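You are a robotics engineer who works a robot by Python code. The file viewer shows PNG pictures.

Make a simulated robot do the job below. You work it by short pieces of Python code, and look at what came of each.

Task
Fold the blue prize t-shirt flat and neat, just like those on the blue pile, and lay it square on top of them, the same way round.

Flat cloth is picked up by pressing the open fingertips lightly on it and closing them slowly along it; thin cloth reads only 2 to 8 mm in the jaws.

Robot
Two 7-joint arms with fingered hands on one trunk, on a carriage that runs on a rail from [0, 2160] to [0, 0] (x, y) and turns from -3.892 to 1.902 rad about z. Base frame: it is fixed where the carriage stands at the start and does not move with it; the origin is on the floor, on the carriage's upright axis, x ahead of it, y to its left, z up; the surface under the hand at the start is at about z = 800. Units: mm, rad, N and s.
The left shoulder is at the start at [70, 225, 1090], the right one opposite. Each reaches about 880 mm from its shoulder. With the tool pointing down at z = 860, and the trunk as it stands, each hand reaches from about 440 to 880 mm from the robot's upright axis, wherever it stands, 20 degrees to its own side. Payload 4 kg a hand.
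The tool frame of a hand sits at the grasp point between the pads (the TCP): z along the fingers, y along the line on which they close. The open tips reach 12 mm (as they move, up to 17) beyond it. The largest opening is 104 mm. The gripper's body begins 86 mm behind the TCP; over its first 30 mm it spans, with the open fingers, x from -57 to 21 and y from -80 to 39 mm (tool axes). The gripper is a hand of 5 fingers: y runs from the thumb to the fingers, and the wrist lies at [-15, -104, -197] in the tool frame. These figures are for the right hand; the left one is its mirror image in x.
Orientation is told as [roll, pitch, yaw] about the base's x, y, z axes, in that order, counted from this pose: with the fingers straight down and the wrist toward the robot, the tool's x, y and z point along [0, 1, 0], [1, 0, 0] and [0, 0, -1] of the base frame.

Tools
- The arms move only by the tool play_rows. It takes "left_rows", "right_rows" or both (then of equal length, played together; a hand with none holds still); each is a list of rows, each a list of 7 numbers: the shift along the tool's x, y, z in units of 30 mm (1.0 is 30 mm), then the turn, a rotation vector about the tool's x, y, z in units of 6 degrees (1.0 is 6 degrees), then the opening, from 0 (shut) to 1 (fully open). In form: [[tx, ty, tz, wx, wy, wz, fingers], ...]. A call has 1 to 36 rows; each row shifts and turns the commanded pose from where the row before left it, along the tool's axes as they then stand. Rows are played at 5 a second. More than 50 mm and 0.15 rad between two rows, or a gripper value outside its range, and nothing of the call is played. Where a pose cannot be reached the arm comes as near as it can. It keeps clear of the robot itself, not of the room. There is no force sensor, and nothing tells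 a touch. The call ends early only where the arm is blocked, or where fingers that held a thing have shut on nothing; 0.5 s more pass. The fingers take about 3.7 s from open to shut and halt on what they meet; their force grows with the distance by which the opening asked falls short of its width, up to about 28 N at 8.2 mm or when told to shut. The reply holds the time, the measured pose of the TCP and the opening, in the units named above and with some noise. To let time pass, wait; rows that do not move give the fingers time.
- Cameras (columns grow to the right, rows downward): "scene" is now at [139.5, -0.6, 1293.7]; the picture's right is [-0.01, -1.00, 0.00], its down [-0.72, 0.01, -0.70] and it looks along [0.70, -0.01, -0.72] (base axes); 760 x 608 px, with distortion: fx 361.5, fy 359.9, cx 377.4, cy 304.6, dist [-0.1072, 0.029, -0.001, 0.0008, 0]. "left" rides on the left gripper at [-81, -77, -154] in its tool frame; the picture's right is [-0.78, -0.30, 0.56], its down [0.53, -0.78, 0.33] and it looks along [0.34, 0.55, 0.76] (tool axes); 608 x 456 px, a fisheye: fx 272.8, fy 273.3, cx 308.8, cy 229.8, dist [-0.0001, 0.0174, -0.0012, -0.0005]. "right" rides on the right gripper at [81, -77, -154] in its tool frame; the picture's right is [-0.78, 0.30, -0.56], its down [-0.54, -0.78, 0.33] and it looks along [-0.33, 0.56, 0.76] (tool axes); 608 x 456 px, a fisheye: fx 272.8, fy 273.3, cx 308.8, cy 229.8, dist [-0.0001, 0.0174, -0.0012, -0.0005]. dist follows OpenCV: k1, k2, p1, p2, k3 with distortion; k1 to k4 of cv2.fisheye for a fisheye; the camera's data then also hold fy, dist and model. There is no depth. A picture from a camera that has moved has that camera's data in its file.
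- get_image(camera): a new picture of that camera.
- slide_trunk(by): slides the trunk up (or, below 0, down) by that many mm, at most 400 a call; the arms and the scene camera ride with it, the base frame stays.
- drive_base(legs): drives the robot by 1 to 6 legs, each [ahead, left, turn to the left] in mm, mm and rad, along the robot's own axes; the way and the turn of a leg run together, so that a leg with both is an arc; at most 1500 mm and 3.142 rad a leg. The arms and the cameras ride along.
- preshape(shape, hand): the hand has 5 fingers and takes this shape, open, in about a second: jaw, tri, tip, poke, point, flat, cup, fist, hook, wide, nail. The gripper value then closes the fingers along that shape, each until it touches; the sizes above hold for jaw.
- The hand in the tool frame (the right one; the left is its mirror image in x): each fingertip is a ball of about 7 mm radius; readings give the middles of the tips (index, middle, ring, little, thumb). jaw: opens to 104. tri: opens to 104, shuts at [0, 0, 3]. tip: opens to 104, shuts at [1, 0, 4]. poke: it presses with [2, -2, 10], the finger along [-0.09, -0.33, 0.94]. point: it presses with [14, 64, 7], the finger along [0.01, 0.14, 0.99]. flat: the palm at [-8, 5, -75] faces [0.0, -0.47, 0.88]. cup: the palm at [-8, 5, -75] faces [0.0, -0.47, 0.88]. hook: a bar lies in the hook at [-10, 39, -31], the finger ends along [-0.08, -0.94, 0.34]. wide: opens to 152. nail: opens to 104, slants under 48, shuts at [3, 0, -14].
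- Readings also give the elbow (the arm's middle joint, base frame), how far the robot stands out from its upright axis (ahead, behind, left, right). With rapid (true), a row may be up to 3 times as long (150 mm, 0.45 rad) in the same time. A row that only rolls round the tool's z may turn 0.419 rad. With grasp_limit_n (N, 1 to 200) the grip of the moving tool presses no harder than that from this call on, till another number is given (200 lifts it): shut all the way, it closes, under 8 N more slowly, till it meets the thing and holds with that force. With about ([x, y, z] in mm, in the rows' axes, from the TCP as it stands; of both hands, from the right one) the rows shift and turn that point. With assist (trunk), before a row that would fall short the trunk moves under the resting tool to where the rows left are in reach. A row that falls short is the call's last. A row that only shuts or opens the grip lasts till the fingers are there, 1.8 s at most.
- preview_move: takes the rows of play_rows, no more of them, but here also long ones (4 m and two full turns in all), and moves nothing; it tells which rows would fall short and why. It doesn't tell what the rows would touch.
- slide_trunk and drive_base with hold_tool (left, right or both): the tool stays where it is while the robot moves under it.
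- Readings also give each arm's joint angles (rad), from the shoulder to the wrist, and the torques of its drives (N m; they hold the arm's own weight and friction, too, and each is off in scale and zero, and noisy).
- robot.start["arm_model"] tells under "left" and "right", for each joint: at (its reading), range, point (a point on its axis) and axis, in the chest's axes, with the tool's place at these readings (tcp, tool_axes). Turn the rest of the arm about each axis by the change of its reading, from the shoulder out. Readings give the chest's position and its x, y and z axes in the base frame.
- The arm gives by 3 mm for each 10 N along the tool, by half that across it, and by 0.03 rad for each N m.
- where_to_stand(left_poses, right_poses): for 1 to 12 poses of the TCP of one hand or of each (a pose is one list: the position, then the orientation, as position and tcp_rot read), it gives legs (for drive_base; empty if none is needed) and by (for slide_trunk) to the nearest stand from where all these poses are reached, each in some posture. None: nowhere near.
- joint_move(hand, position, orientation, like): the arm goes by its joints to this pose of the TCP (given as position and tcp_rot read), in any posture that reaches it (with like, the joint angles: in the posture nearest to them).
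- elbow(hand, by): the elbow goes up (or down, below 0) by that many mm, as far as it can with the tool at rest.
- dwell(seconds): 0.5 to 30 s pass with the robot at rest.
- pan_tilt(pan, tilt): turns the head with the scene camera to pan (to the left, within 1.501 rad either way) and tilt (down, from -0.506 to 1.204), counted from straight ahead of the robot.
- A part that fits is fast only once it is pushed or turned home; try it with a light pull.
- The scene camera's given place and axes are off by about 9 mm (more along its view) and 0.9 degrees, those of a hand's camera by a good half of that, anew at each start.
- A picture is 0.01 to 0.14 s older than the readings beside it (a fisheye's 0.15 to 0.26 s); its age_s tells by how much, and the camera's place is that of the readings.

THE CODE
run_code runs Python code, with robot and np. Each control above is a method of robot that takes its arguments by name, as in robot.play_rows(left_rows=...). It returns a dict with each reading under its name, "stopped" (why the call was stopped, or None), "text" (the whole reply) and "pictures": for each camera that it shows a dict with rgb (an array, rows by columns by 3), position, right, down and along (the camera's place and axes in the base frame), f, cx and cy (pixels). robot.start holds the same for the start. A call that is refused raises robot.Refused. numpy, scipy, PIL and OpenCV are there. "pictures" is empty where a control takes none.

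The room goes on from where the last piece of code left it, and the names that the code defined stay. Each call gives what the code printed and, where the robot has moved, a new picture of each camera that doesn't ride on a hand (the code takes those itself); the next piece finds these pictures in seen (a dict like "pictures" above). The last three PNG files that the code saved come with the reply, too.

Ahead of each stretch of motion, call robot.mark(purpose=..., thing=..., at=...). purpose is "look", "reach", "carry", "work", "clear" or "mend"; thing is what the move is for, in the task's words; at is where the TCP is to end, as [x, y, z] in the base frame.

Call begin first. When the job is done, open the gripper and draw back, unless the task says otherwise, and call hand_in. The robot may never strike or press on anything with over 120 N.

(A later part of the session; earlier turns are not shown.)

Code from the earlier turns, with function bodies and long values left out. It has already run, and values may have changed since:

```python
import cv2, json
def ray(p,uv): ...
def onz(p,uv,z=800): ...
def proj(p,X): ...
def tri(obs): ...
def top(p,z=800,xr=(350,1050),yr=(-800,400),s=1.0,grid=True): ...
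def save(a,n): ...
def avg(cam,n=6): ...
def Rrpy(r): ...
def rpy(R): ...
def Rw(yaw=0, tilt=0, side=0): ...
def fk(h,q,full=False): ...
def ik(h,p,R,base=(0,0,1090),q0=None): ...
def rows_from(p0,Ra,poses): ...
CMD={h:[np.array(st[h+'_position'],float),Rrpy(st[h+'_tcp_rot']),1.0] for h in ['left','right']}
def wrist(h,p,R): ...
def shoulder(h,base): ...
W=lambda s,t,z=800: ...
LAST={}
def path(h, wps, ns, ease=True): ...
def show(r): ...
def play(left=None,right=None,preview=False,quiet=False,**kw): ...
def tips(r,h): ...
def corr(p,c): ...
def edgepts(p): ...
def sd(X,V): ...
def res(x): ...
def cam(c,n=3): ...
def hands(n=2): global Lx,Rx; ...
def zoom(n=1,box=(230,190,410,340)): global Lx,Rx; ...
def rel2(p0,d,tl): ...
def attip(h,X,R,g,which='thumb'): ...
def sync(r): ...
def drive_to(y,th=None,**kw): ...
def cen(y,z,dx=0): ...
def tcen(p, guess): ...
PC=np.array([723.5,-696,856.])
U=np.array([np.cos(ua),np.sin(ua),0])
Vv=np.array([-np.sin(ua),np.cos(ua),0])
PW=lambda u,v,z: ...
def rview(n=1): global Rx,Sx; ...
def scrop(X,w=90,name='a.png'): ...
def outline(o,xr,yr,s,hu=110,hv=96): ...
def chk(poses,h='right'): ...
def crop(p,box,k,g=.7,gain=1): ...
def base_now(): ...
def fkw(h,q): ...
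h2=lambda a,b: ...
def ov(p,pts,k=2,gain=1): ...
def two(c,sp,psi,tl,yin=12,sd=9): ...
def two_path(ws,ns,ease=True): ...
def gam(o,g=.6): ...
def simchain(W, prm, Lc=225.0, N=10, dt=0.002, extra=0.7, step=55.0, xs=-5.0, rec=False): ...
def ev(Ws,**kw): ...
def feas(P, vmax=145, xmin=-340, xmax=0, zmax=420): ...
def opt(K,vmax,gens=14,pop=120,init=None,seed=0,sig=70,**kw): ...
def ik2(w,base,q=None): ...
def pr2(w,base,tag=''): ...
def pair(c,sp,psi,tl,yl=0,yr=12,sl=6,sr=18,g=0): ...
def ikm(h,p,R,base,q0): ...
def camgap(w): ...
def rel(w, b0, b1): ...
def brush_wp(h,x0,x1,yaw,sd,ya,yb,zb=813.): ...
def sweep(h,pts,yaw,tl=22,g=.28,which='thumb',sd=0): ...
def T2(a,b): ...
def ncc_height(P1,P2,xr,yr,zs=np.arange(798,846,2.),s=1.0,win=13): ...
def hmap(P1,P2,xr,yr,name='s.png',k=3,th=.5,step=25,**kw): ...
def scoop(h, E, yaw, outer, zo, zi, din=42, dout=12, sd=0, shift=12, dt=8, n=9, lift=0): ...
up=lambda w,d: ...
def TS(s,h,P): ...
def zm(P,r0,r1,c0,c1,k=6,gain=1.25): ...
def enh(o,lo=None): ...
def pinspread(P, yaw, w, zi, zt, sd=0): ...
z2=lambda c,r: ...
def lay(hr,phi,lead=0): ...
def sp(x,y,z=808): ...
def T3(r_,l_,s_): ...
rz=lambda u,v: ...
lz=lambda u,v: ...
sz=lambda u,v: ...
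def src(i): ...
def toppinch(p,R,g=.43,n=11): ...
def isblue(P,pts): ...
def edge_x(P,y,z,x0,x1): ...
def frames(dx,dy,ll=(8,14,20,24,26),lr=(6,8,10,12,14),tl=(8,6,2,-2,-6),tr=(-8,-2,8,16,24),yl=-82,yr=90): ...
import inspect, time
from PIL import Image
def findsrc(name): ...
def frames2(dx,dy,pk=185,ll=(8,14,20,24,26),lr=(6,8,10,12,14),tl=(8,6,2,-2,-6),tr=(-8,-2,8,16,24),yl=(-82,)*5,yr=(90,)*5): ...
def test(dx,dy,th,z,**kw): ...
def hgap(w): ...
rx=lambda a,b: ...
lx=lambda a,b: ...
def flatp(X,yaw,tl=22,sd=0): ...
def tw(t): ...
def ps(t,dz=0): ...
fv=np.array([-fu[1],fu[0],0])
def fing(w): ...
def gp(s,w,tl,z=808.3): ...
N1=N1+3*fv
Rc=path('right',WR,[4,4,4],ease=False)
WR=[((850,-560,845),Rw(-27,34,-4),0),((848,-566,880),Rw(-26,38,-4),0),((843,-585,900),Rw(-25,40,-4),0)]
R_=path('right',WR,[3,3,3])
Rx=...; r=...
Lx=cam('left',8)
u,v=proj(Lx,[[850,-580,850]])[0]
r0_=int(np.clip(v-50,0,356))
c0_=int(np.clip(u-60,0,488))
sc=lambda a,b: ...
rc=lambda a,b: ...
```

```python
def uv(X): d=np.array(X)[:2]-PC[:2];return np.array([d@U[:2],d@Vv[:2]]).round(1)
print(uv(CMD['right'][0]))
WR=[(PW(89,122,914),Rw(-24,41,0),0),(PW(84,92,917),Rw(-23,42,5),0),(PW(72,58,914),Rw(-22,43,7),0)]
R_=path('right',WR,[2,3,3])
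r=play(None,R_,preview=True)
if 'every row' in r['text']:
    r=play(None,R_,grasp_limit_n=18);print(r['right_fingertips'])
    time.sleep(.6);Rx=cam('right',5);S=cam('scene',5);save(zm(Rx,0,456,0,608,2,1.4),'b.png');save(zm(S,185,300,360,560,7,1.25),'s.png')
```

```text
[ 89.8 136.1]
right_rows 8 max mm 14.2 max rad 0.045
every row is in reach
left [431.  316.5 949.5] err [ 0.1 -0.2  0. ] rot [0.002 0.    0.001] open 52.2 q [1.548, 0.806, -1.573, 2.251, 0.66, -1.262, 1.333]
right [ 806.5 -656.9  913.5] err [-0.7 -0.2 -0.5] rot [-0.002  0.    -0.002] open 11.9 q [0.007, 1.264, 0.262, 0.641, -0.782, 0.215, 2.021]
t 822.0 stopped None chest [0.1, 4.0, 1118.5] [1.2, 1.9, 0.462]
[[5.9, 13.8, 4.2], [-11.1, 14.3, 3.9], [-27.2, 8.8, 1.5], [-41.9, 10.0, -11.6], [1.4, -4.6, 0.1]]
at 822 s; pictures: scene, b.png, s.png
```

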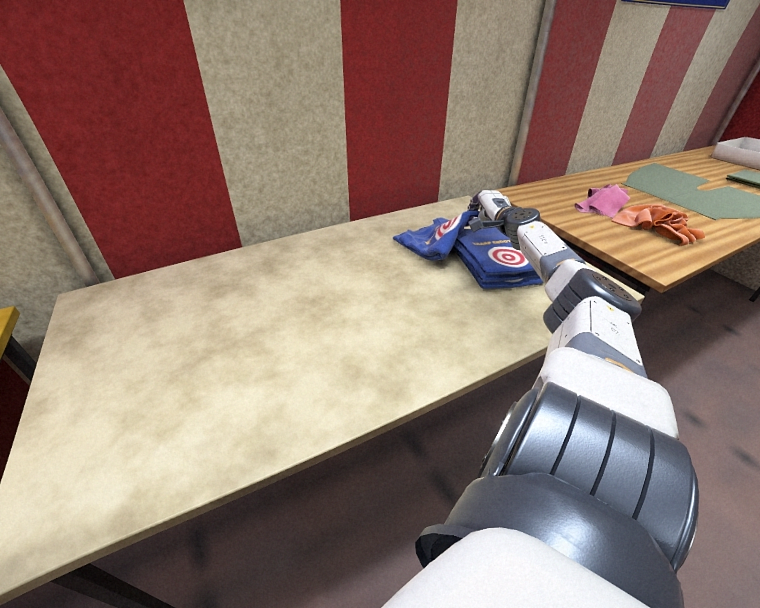

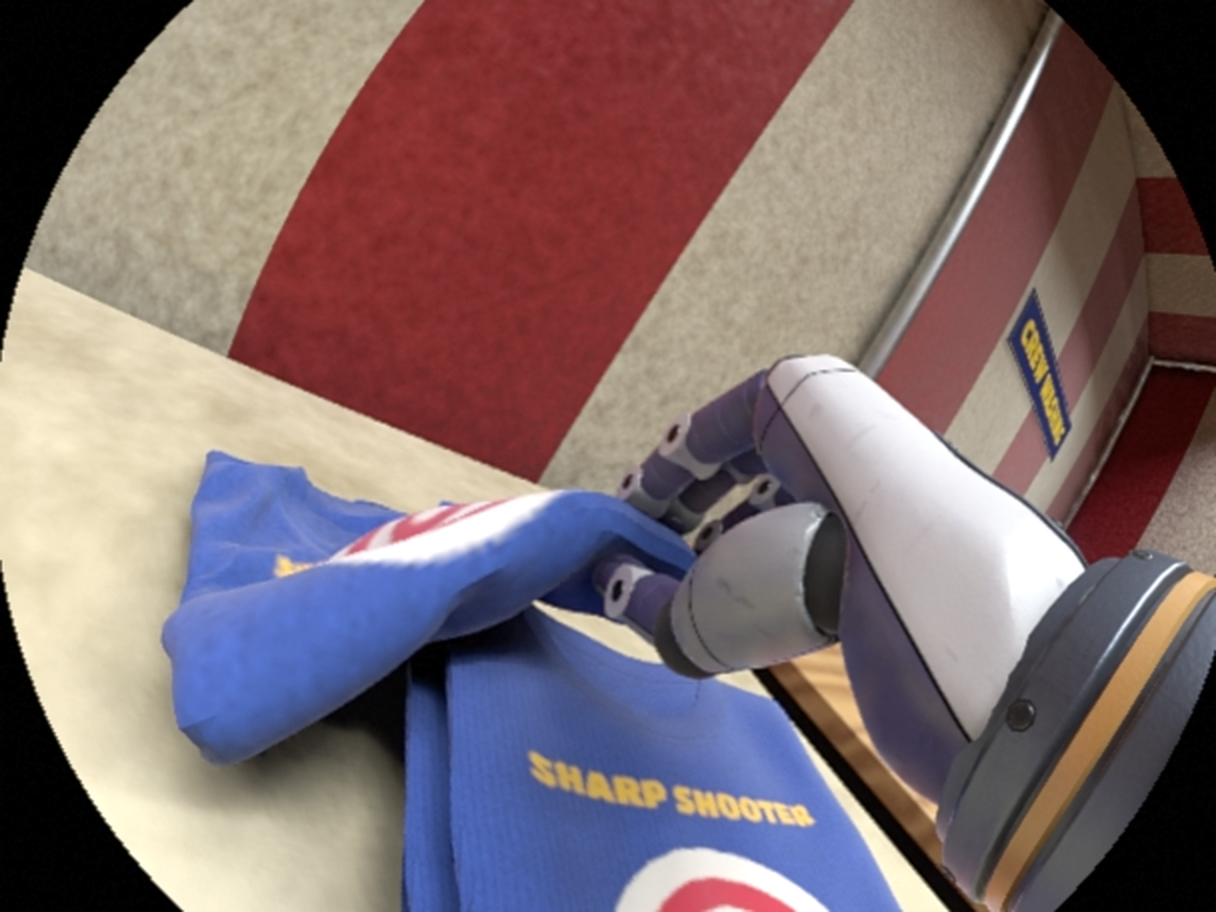

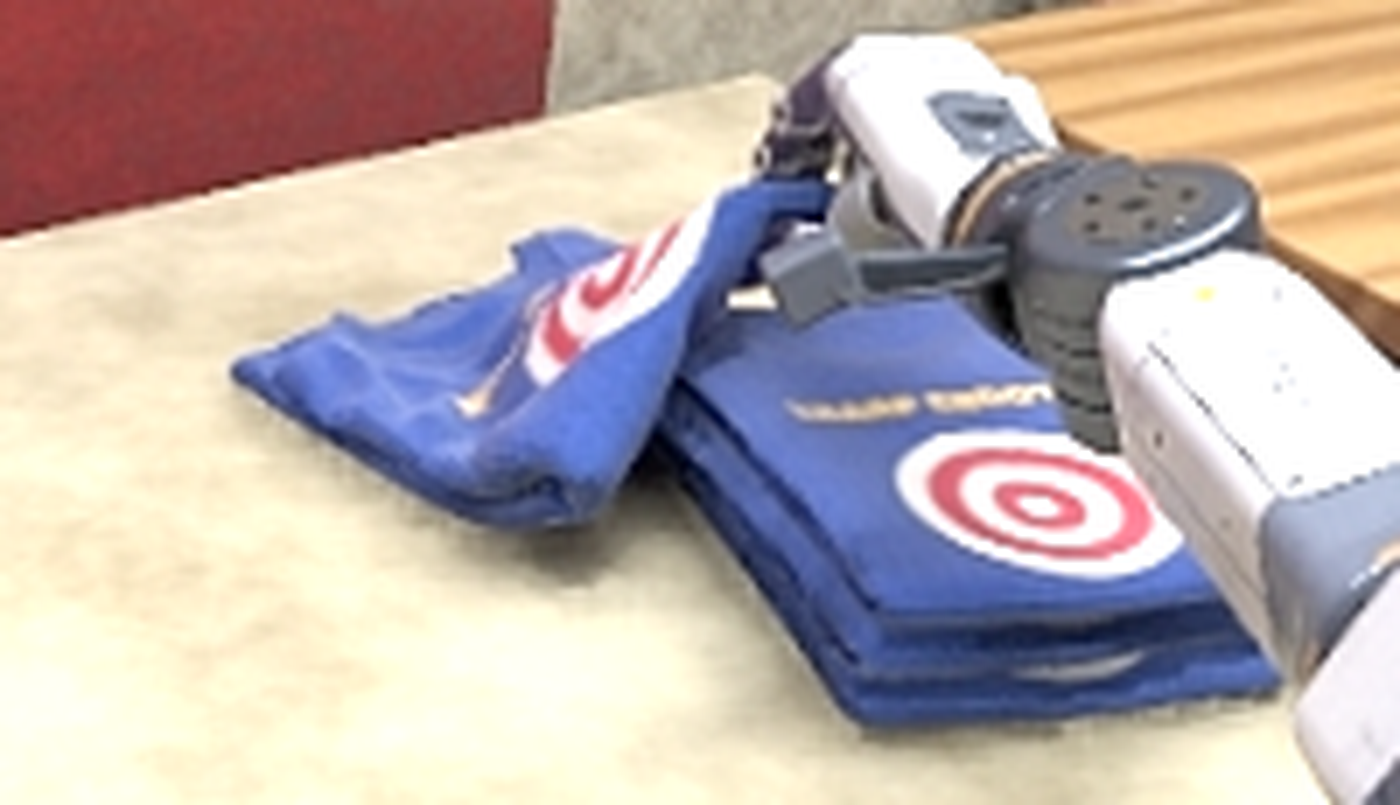

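```python
print(r['right_elbow'],wrist('right',*CMD['right'][:2]).round())
for n,a_,b_ in [('BL nose',(215,763),(590,515)),('BL top',(165,635),(500,490)),('TL',(210,452),(232,372)),('neckL',(300,467),(338,313)),('neckR',(443,502),(512,247)),('text S',(278,566),(462,405))]:
    X,e=T3(rc(*a_),None,sc(*b_));print(n,X,e,uv(X))
WR=[(PW(20,15,903),Rw(-19,43,4),0),(PW(-35,-28,895),Rw(-16,44,2),0),(PW(-88,-68,888),Rw(-14,45,0),0)]
R_=path('right',WR,[4,4,4]);r_=play(None,R_,preview=True)
```

```text
[326.0, -449.0, 1021.0] [ 600. -615.  985.]
BL nose [ 762.6 -544.7  837.7] [0.2 0.2] [  2.2 156.3]
BL top [ 797.1 -525.1  838.9] [3.6 3.6] [ 31.  183.5]
TL [ 969.1 -510.   807. ] [1.7 1.7] [194.6 238.9]
neckL [ 971.7 -564.6  819.3] [0.1 0.1] [210.  186.4]
neckR [ 976.2 -658.9  827.7] [0.2 0.2] [236.7  95.9]
text S [ 869.4 -560.3  825.9] [0.4 0.4] [109.6 166.4]
right_rows 12 max mm 20.2 max rad 0.012
every row is in reach
at 822 s; pictures: scene
```

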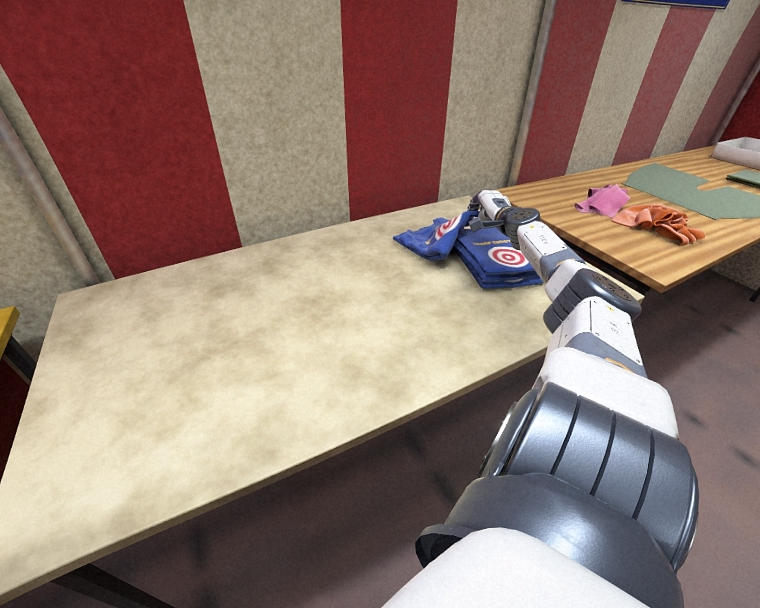

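```python
WR=[(PW(50,28,910),Rw(-22,43,5),0),(PW(24,-4,904),Rw(-22,43,3),0)]
R_=path('right',WR,[3,3])
r=play(None,R_,preview=True)
if 'every row' in r['text']:
    r=play(None,R_,grasp_limit_n=18);print(r['right_fingertips'],r['right_elbow'])
    time.sleep(.6);Rx=cam('right',5);S=cam('scene',5);save(zm(Rx,0,456,0,608,2,1.4),'b.png');save(zm(S,185,300,380,580,7,1.25),'s.png')
```

```text
right_rows 6 max mm 17.2 max rad 0.014
every row is in reach
left [430.9 316.8 949.5] err [0.  0.1 0. ] rot [0. 0. 0.] open 52.2 q [1.548, 0.806, -1.573, 2.251, 0.66, -1.262, 1.333]
right [ 745.3 -705.2  904.7] err [-0.6  0.4  0.7] rot [-0.     0.002 -0.001] open 11.9 q [-0.447, 1.215, 0.684, 0.74, -0.759, 0.211, 1.97]
t 824.1 stopped None chest [0.1, 4.2, 1118.4] [1.2, 1.9, 0.462]
[[5.9, 13.8, 4.2], [-11.1, 14.3, 3.9], [-27.2, 8.8, 1.5], [-41.9, 10.0, -11.6], [1.4, -4.6, 0.1]] [279.0, -469.0, 1016.0]
at 824 s; pictures: scene, b.png, s.png
```

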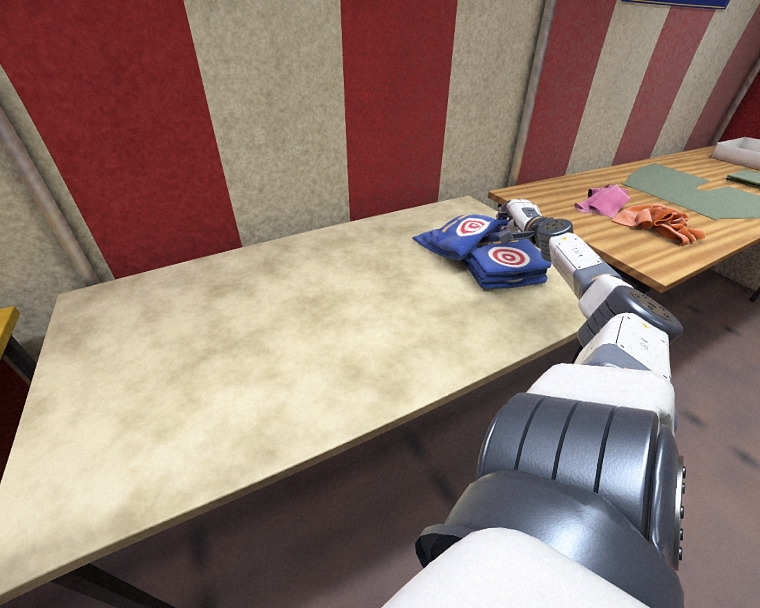

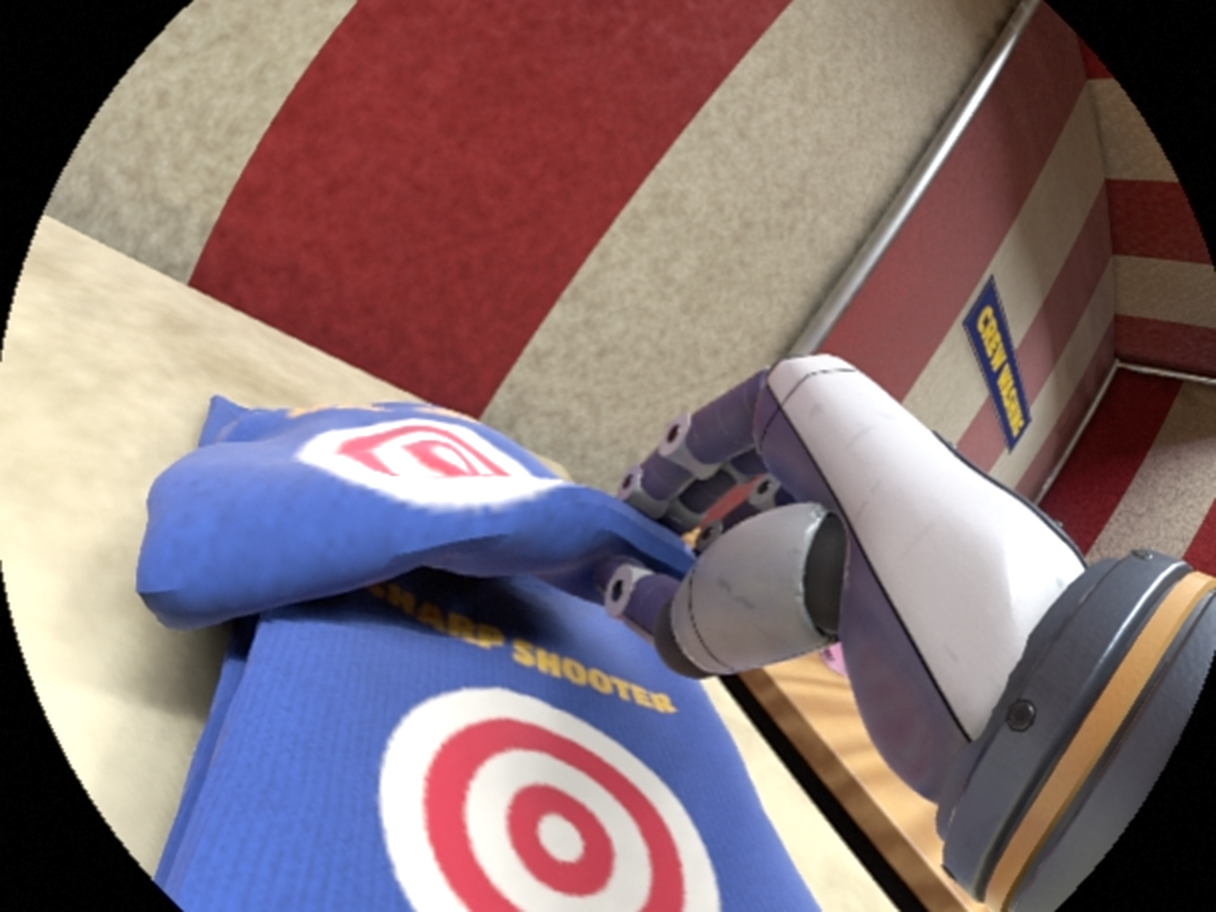

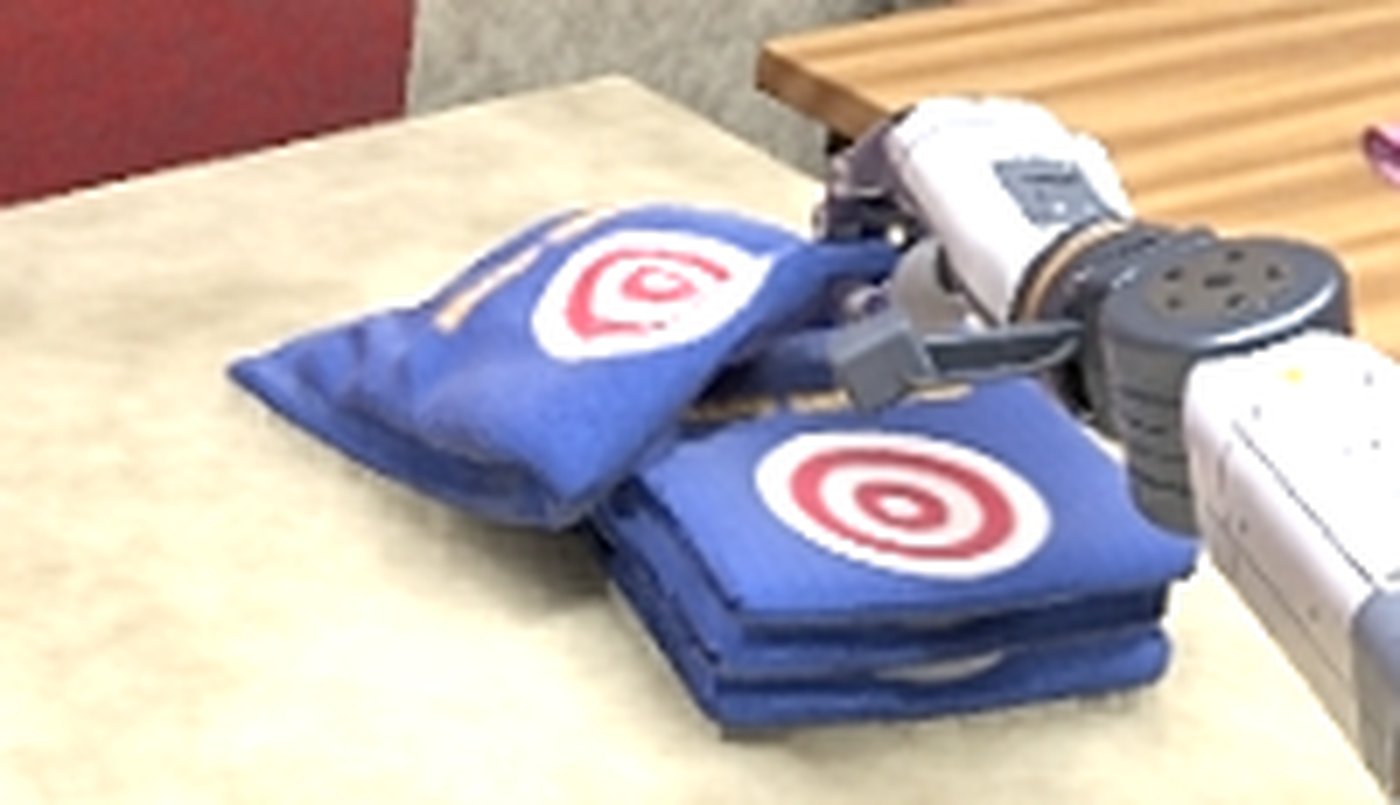

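```python
import inspect
import time
S=cam('scene',3);Rx=cam('right',3)
save(np.array(Image.fromarray(S['rgb']).resize((1520,1216),Image.BICUBIC)),'a.png')
save(np.array(Image.fromarray(Rx['rgb']).resize((1216,912),Image.BICUBIC)),'b.png')
save(zm(S,185,345,340,520,7),'c.png')
print(CMD['right'][0],uv(CMD['right'][0]),U,Vv,PC)
```

```text
[ 745.8698263  -705.57031199  904.        ] [24. -4.] [ 0.97154912 -0.23683815  0.        ] [0.23683815 0.97154912 0.        ] [ 723.5 -696.   856. ]
at 824 s; pictures: a.png, b.png, c.png
```

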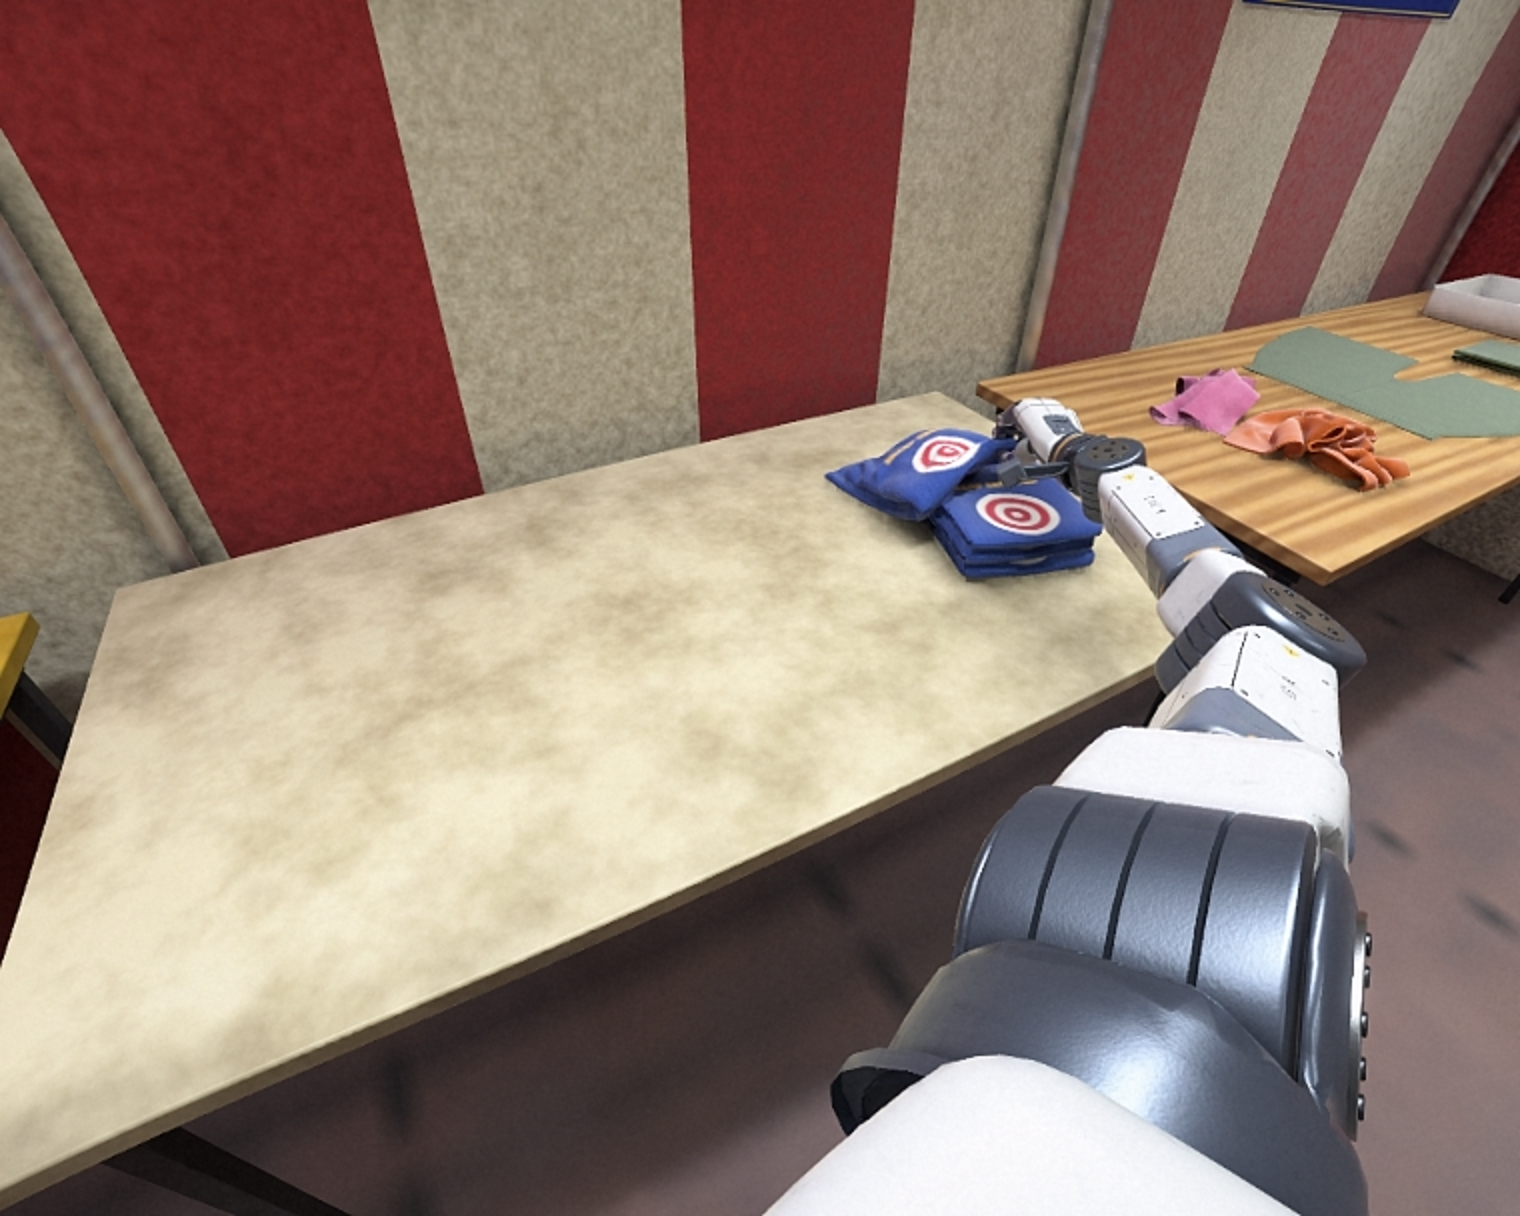

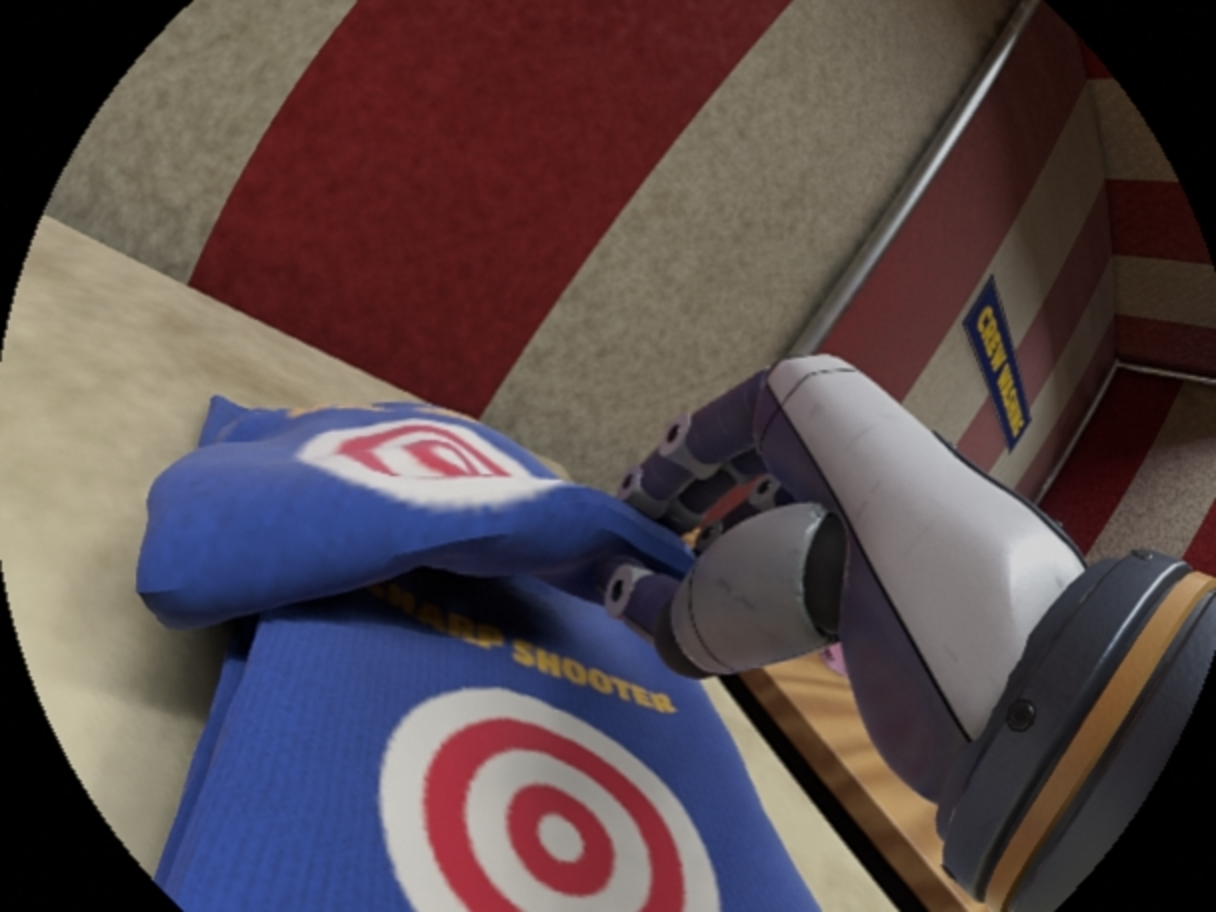

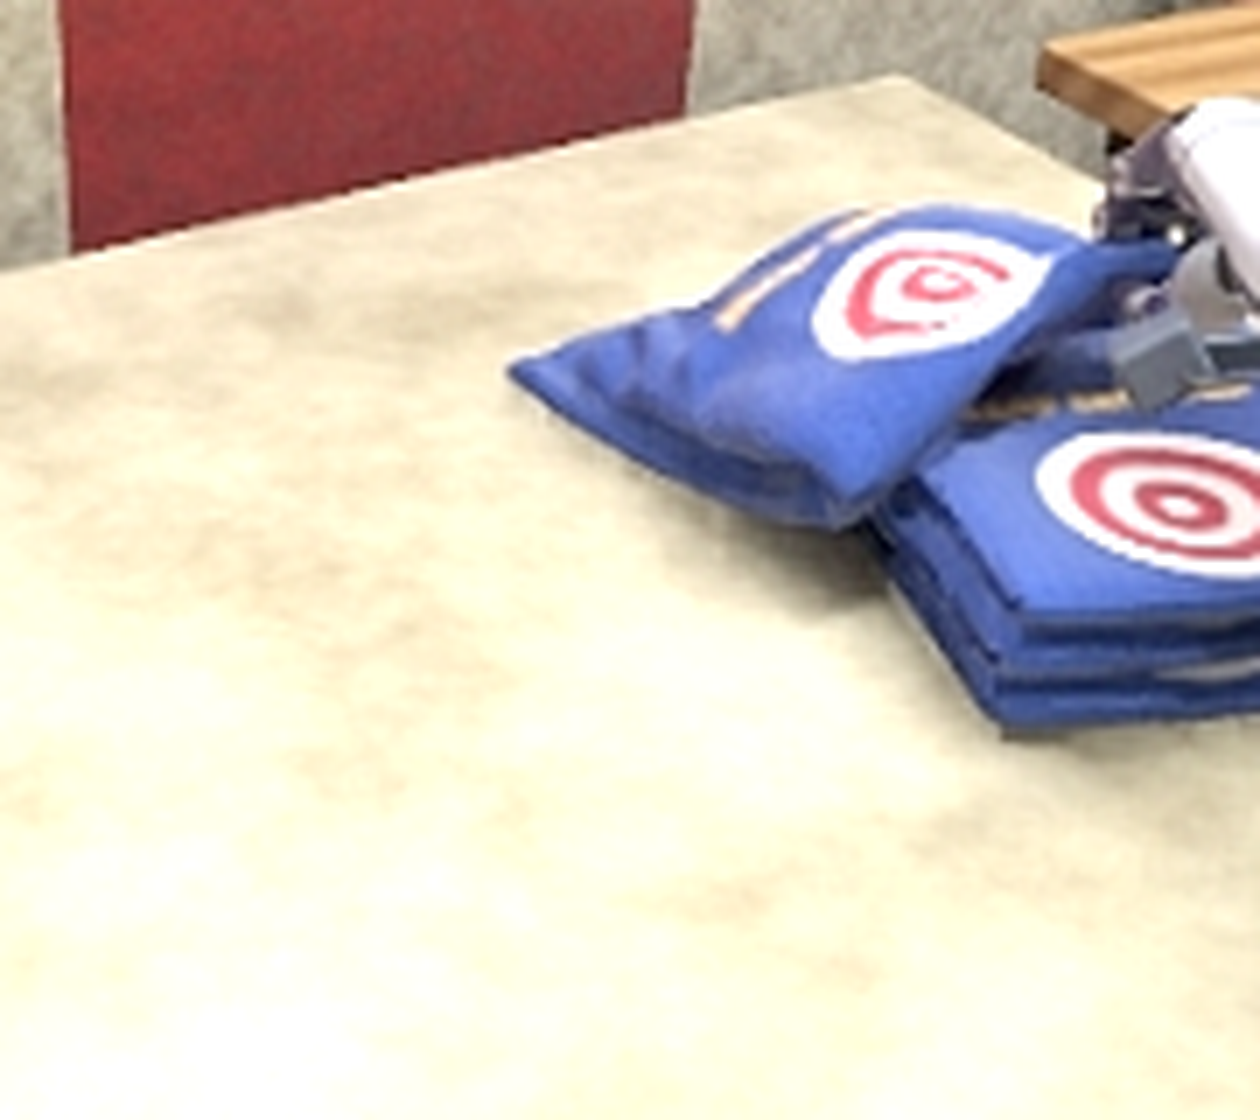

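```python
sc=lambda a,b:(340+a/7,185+b/7)
for nm,r_,s_ in [('TL',rc(215,397),sc(510,372)),('BLtop',rc(140,590),sc(850,500)),('BLlow',rc(180,628),sc(835,528)),('bull',rc(447,458),sc(940,285))]:
    X,e=T3(r_,None,s_);print(nm,X,e,uv(X))
X,e=T3(rc(560,838),None,sc(1178,505));print('pile bull',X,e,uv(X))
print(LAST['r']['right_elbow'] if 'right_elbow' in LAST['r'] else [k for k in LAST['r']])
```

```text
TL [ 940.5 -562.   807.6] [1.5 1.5] [179.1 181.6]
BLtop [ 725.9 -567.7  858.6] [0.4 0.4] [-28.1 125.2]
BLlow [ 743.6 -580.2  831.9] [0.7 0.7] [ -7.9 117.3]
bull [ 783.2 -648.9  899.2] [0.5 0.5] [46.8 59.9]
pile bull [ 669.6 -675.   857.2] [0.4 0.4] [-57.3   7.6]
[279.0, -469.0, 1016.0]
at 824 s; pictures: none, as the robot has not moved
```

```python
ps=path('right',[(PW(-20,-50,896),Rw(-22,44,2),0)],[10])
play(right=ps,preview=True)
ps2=path('right',[(PW(-20,-50,896),Rw(-22,44,2),0),(PW(-90,-68,884),Rw(-16,45,0),0)],[10,10])
play(right=ps2,preview=True);
```

```text
right_rows 10 max mm 7.5 max rad 0.003
every row is in reach
right_rows 20 max mm 8.6 max rad 0.009
every row is in reach
at 824 s; pictures: scene
```

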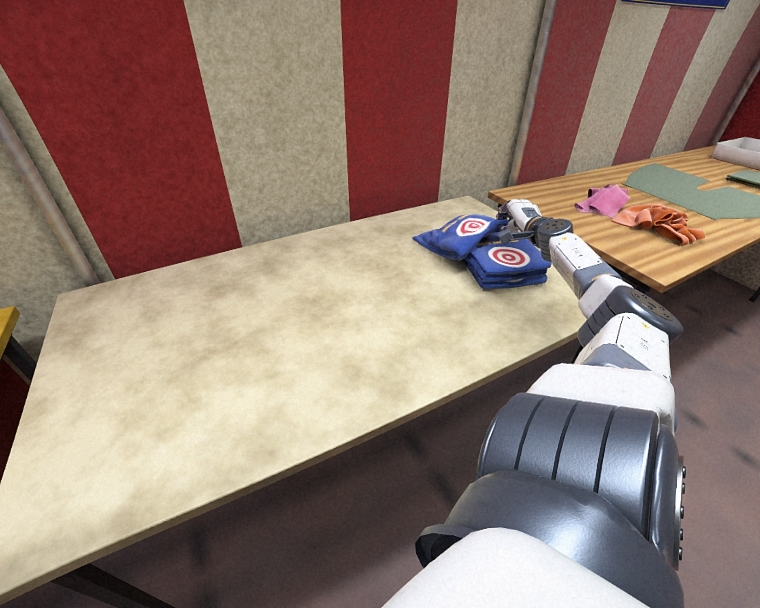

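```python
robot.mark(purpose='carry',thing='folded blue t-shirt onto the blue pile',at=[float(v) for v in PW(-20,-50,896)])
play(right=ps)
time.sleep(.5)
def look2():
    global S,Rx
    S=cam('scene',3);Rx=cam('right',3)
    save(np.array(Image.fromarray(Rx['rgb']).resize((1216,912),Image.BICUBIC)),'b.png')
    save(zm(S,185,315,390,570,7),'c.png')
sc=lambda a,b:(390+a/7,185+b/7)
look2()
```

```text
left [430.9 316.7 949.6] err [0.  0.  0.1] rot [0.002 0.    0.001] open 52.2 q [1.548, 0.806, -1.573, 2.251, 0.661, -1.262, 1.333]
right [ 691.9 -739.4  896.1] err [-0.3  0.4  0.1] rot [0.005 0.002 0.002] open 11.9 q [-0.585, 1.114, 0.935, 0.764, -0.771, 0.304, 1.864]
t 826.5 stopped None chest [0.1, 4.1, 1118.4] [1.2, 1.9, 0.462]
at 827 s; pictures: scene, b.png, c.png
```

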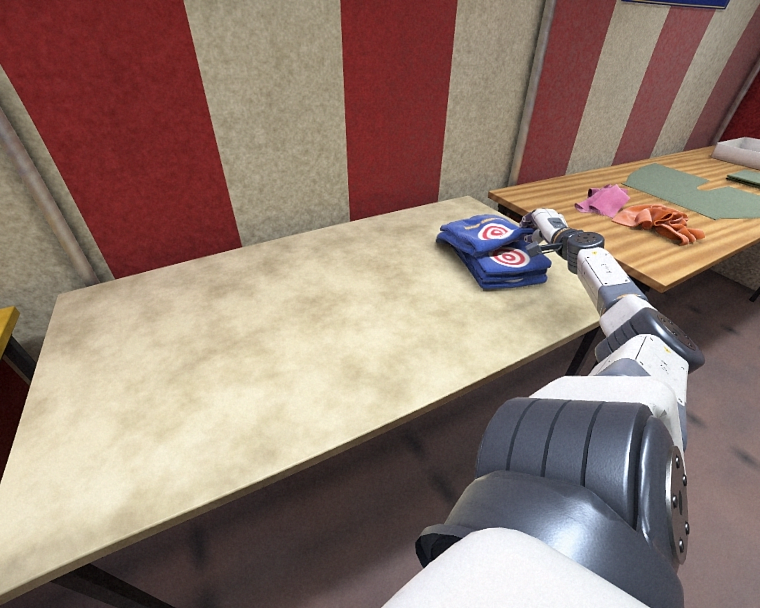

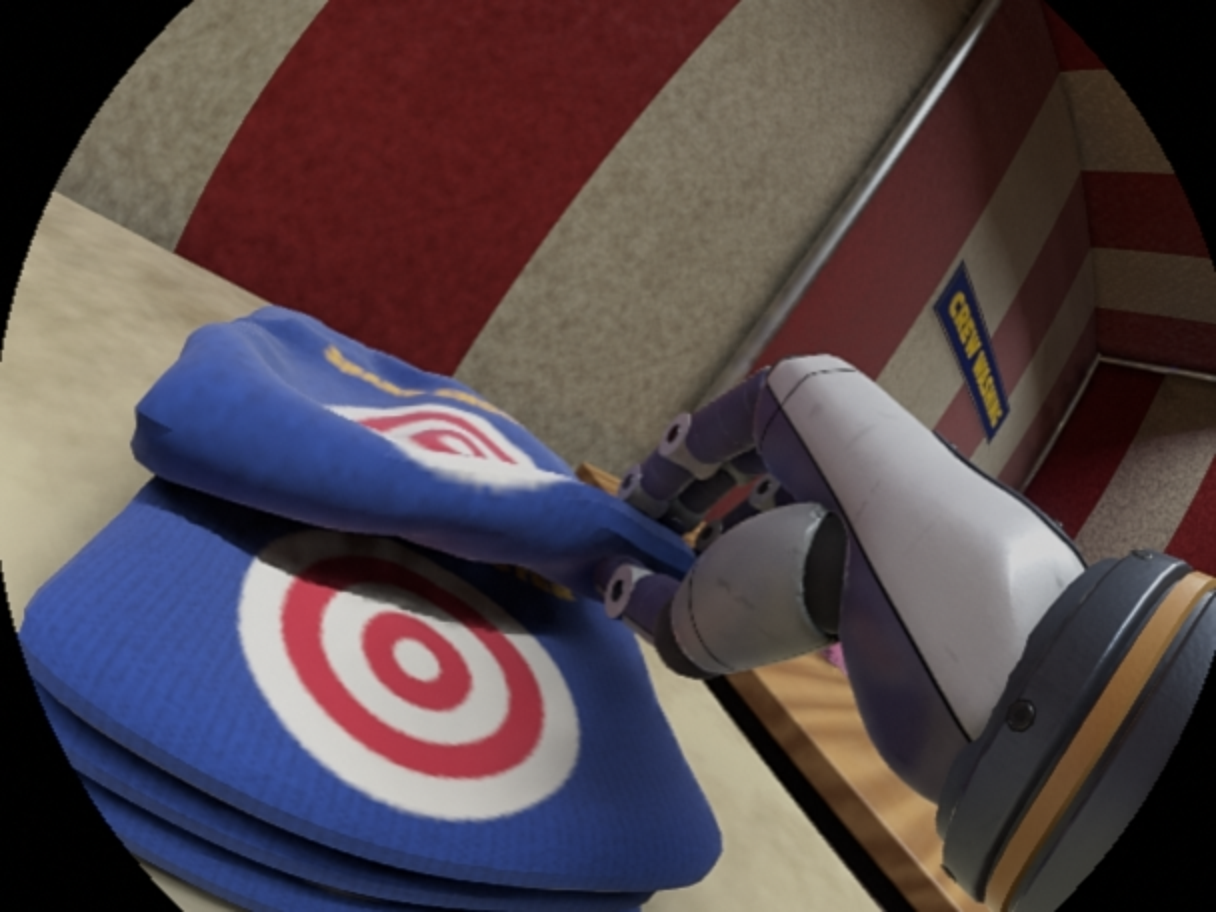

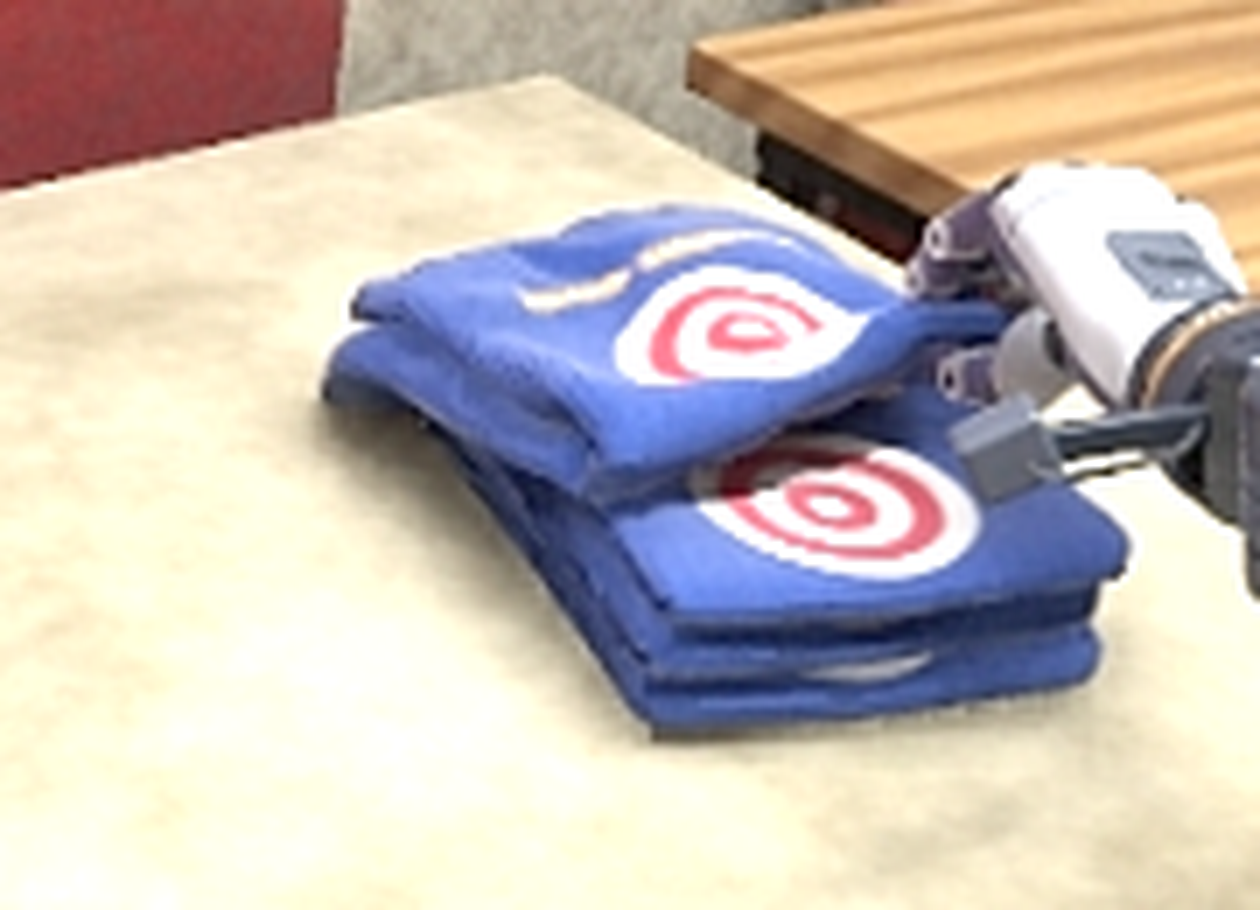

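```python
for nm,r_,s_ in [('BLtop',rc(136,412),sc(598,455)),('BLlow',rc(135,455),sc(585,495)),('bull',rc(450,445),sc(745,330)),('text0',rc(328,355),sc(523,300)),('pile bull',rc(415,660),sc(828,505)),('pileBL',rc(22,630),sc(665,607)),('pileBR',rc(720,850),sc(1128,550))]:
    X,e=T3(r_,None,s_);print(nm,X,e,uv(X))
for nm,s_,z in [('TLtop',sc(355,305),875),('TLtop',sc(355,305),885),('TLlow',sc(322,395),835),('TLlow',sc(322,395),845),('far',sc(680,205),885)]:
    X=onz(S,[s_],z)[0];print(nm,X.round(),uv(X))
def topuv(P,z,ur=(-170,230),vr=(-170,200),s=2.5,gain=1.2):
    us=np.arange(ur[1],ur[0],-1/s);vs=np.arange(vr[1],vr[0],-1/s)
    V_,U_=np.meshgrid(vs,us)
    X=PC[None,:]*[1,1,0]+U_.reshape(-1,1)*U+V_.reshape(-1,1)*Vv+[0,0,z]
    q=proj(P,X).astype(np.float32)
    o=cv2.remap(np.ascontiguousarray(P['rgb']),q[:,0].reshape(U_.shape),q[:,1].reshape(U_.shape),cv2.INTER_CUBIC)
    o=(np.clip(o/255.*gain,0,1)**.85*255).astype(np.uint8);ov=o.copy()
    for u in range(-150,ur[1],50):
        r=int((ur[1]-u)*s);cv2.line(ov,(0,r),(o.shape[1],r),(0,0,0),1)
        for im in (o,ov):cv2.putText(im,str(u),(2,r-2),0,.45,(255,0,0),1)
    for v in range(-150,vr[1],50):
        c=int((vr[1]-v)*s);cv2.line(ov,(c,0),(c,o.shape[0]),(0,0,0),1)
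        for im in (o,ov):cv2.putText(im,str(v),(c+2,12),0,.45,(255,0,0),1)
    return cv2.addWeighted(o,.75,ov,.25,0)
save(topuv(S,886),'a.png');save(topuv(S,856),'b.png');save(topuv(Rx,856),'c.png')
```

```text
BLtop [ 700.6 -587.9  881.9] [2.9 2.9] [-47.9  99.6]
BLlow [ 705.5 -589.6  864.6] [0.8 0.8] [-42.7  99.1]
bull [ 735.1 -684.6  894. ] [1.2 1.2] [ 8.6 13.8]
text0 [ 811.4 -642.7  880.4] [1.1 1.1] [72.8 72.6]
pile bull [ 670.1 -677.3  855.6] [0.9 0.9] [-56.3   5.5]
pileBL [ 648.5 -580.7  853.4] [0.9 0.9] [-100.2   94.3]
pileBR [ 600.1 -759.4  853.8] [0.3 0.3] [-104.9  -90.8]
TLtop [ 848. -589.  875.] [ 95.3 133.1]
TLtop [ 832. -577.  885.] [ 77.6 141.5]
TLlow [ 851. -581.  835.] [ 96.6 142.2]
TLlow [ 837. -570.  845.] [ 80.2 149.7]
far [ 845. -753.  885.] [131.4 -26.3]
at 827 s; pictures: a.png, b.png, c.png
```

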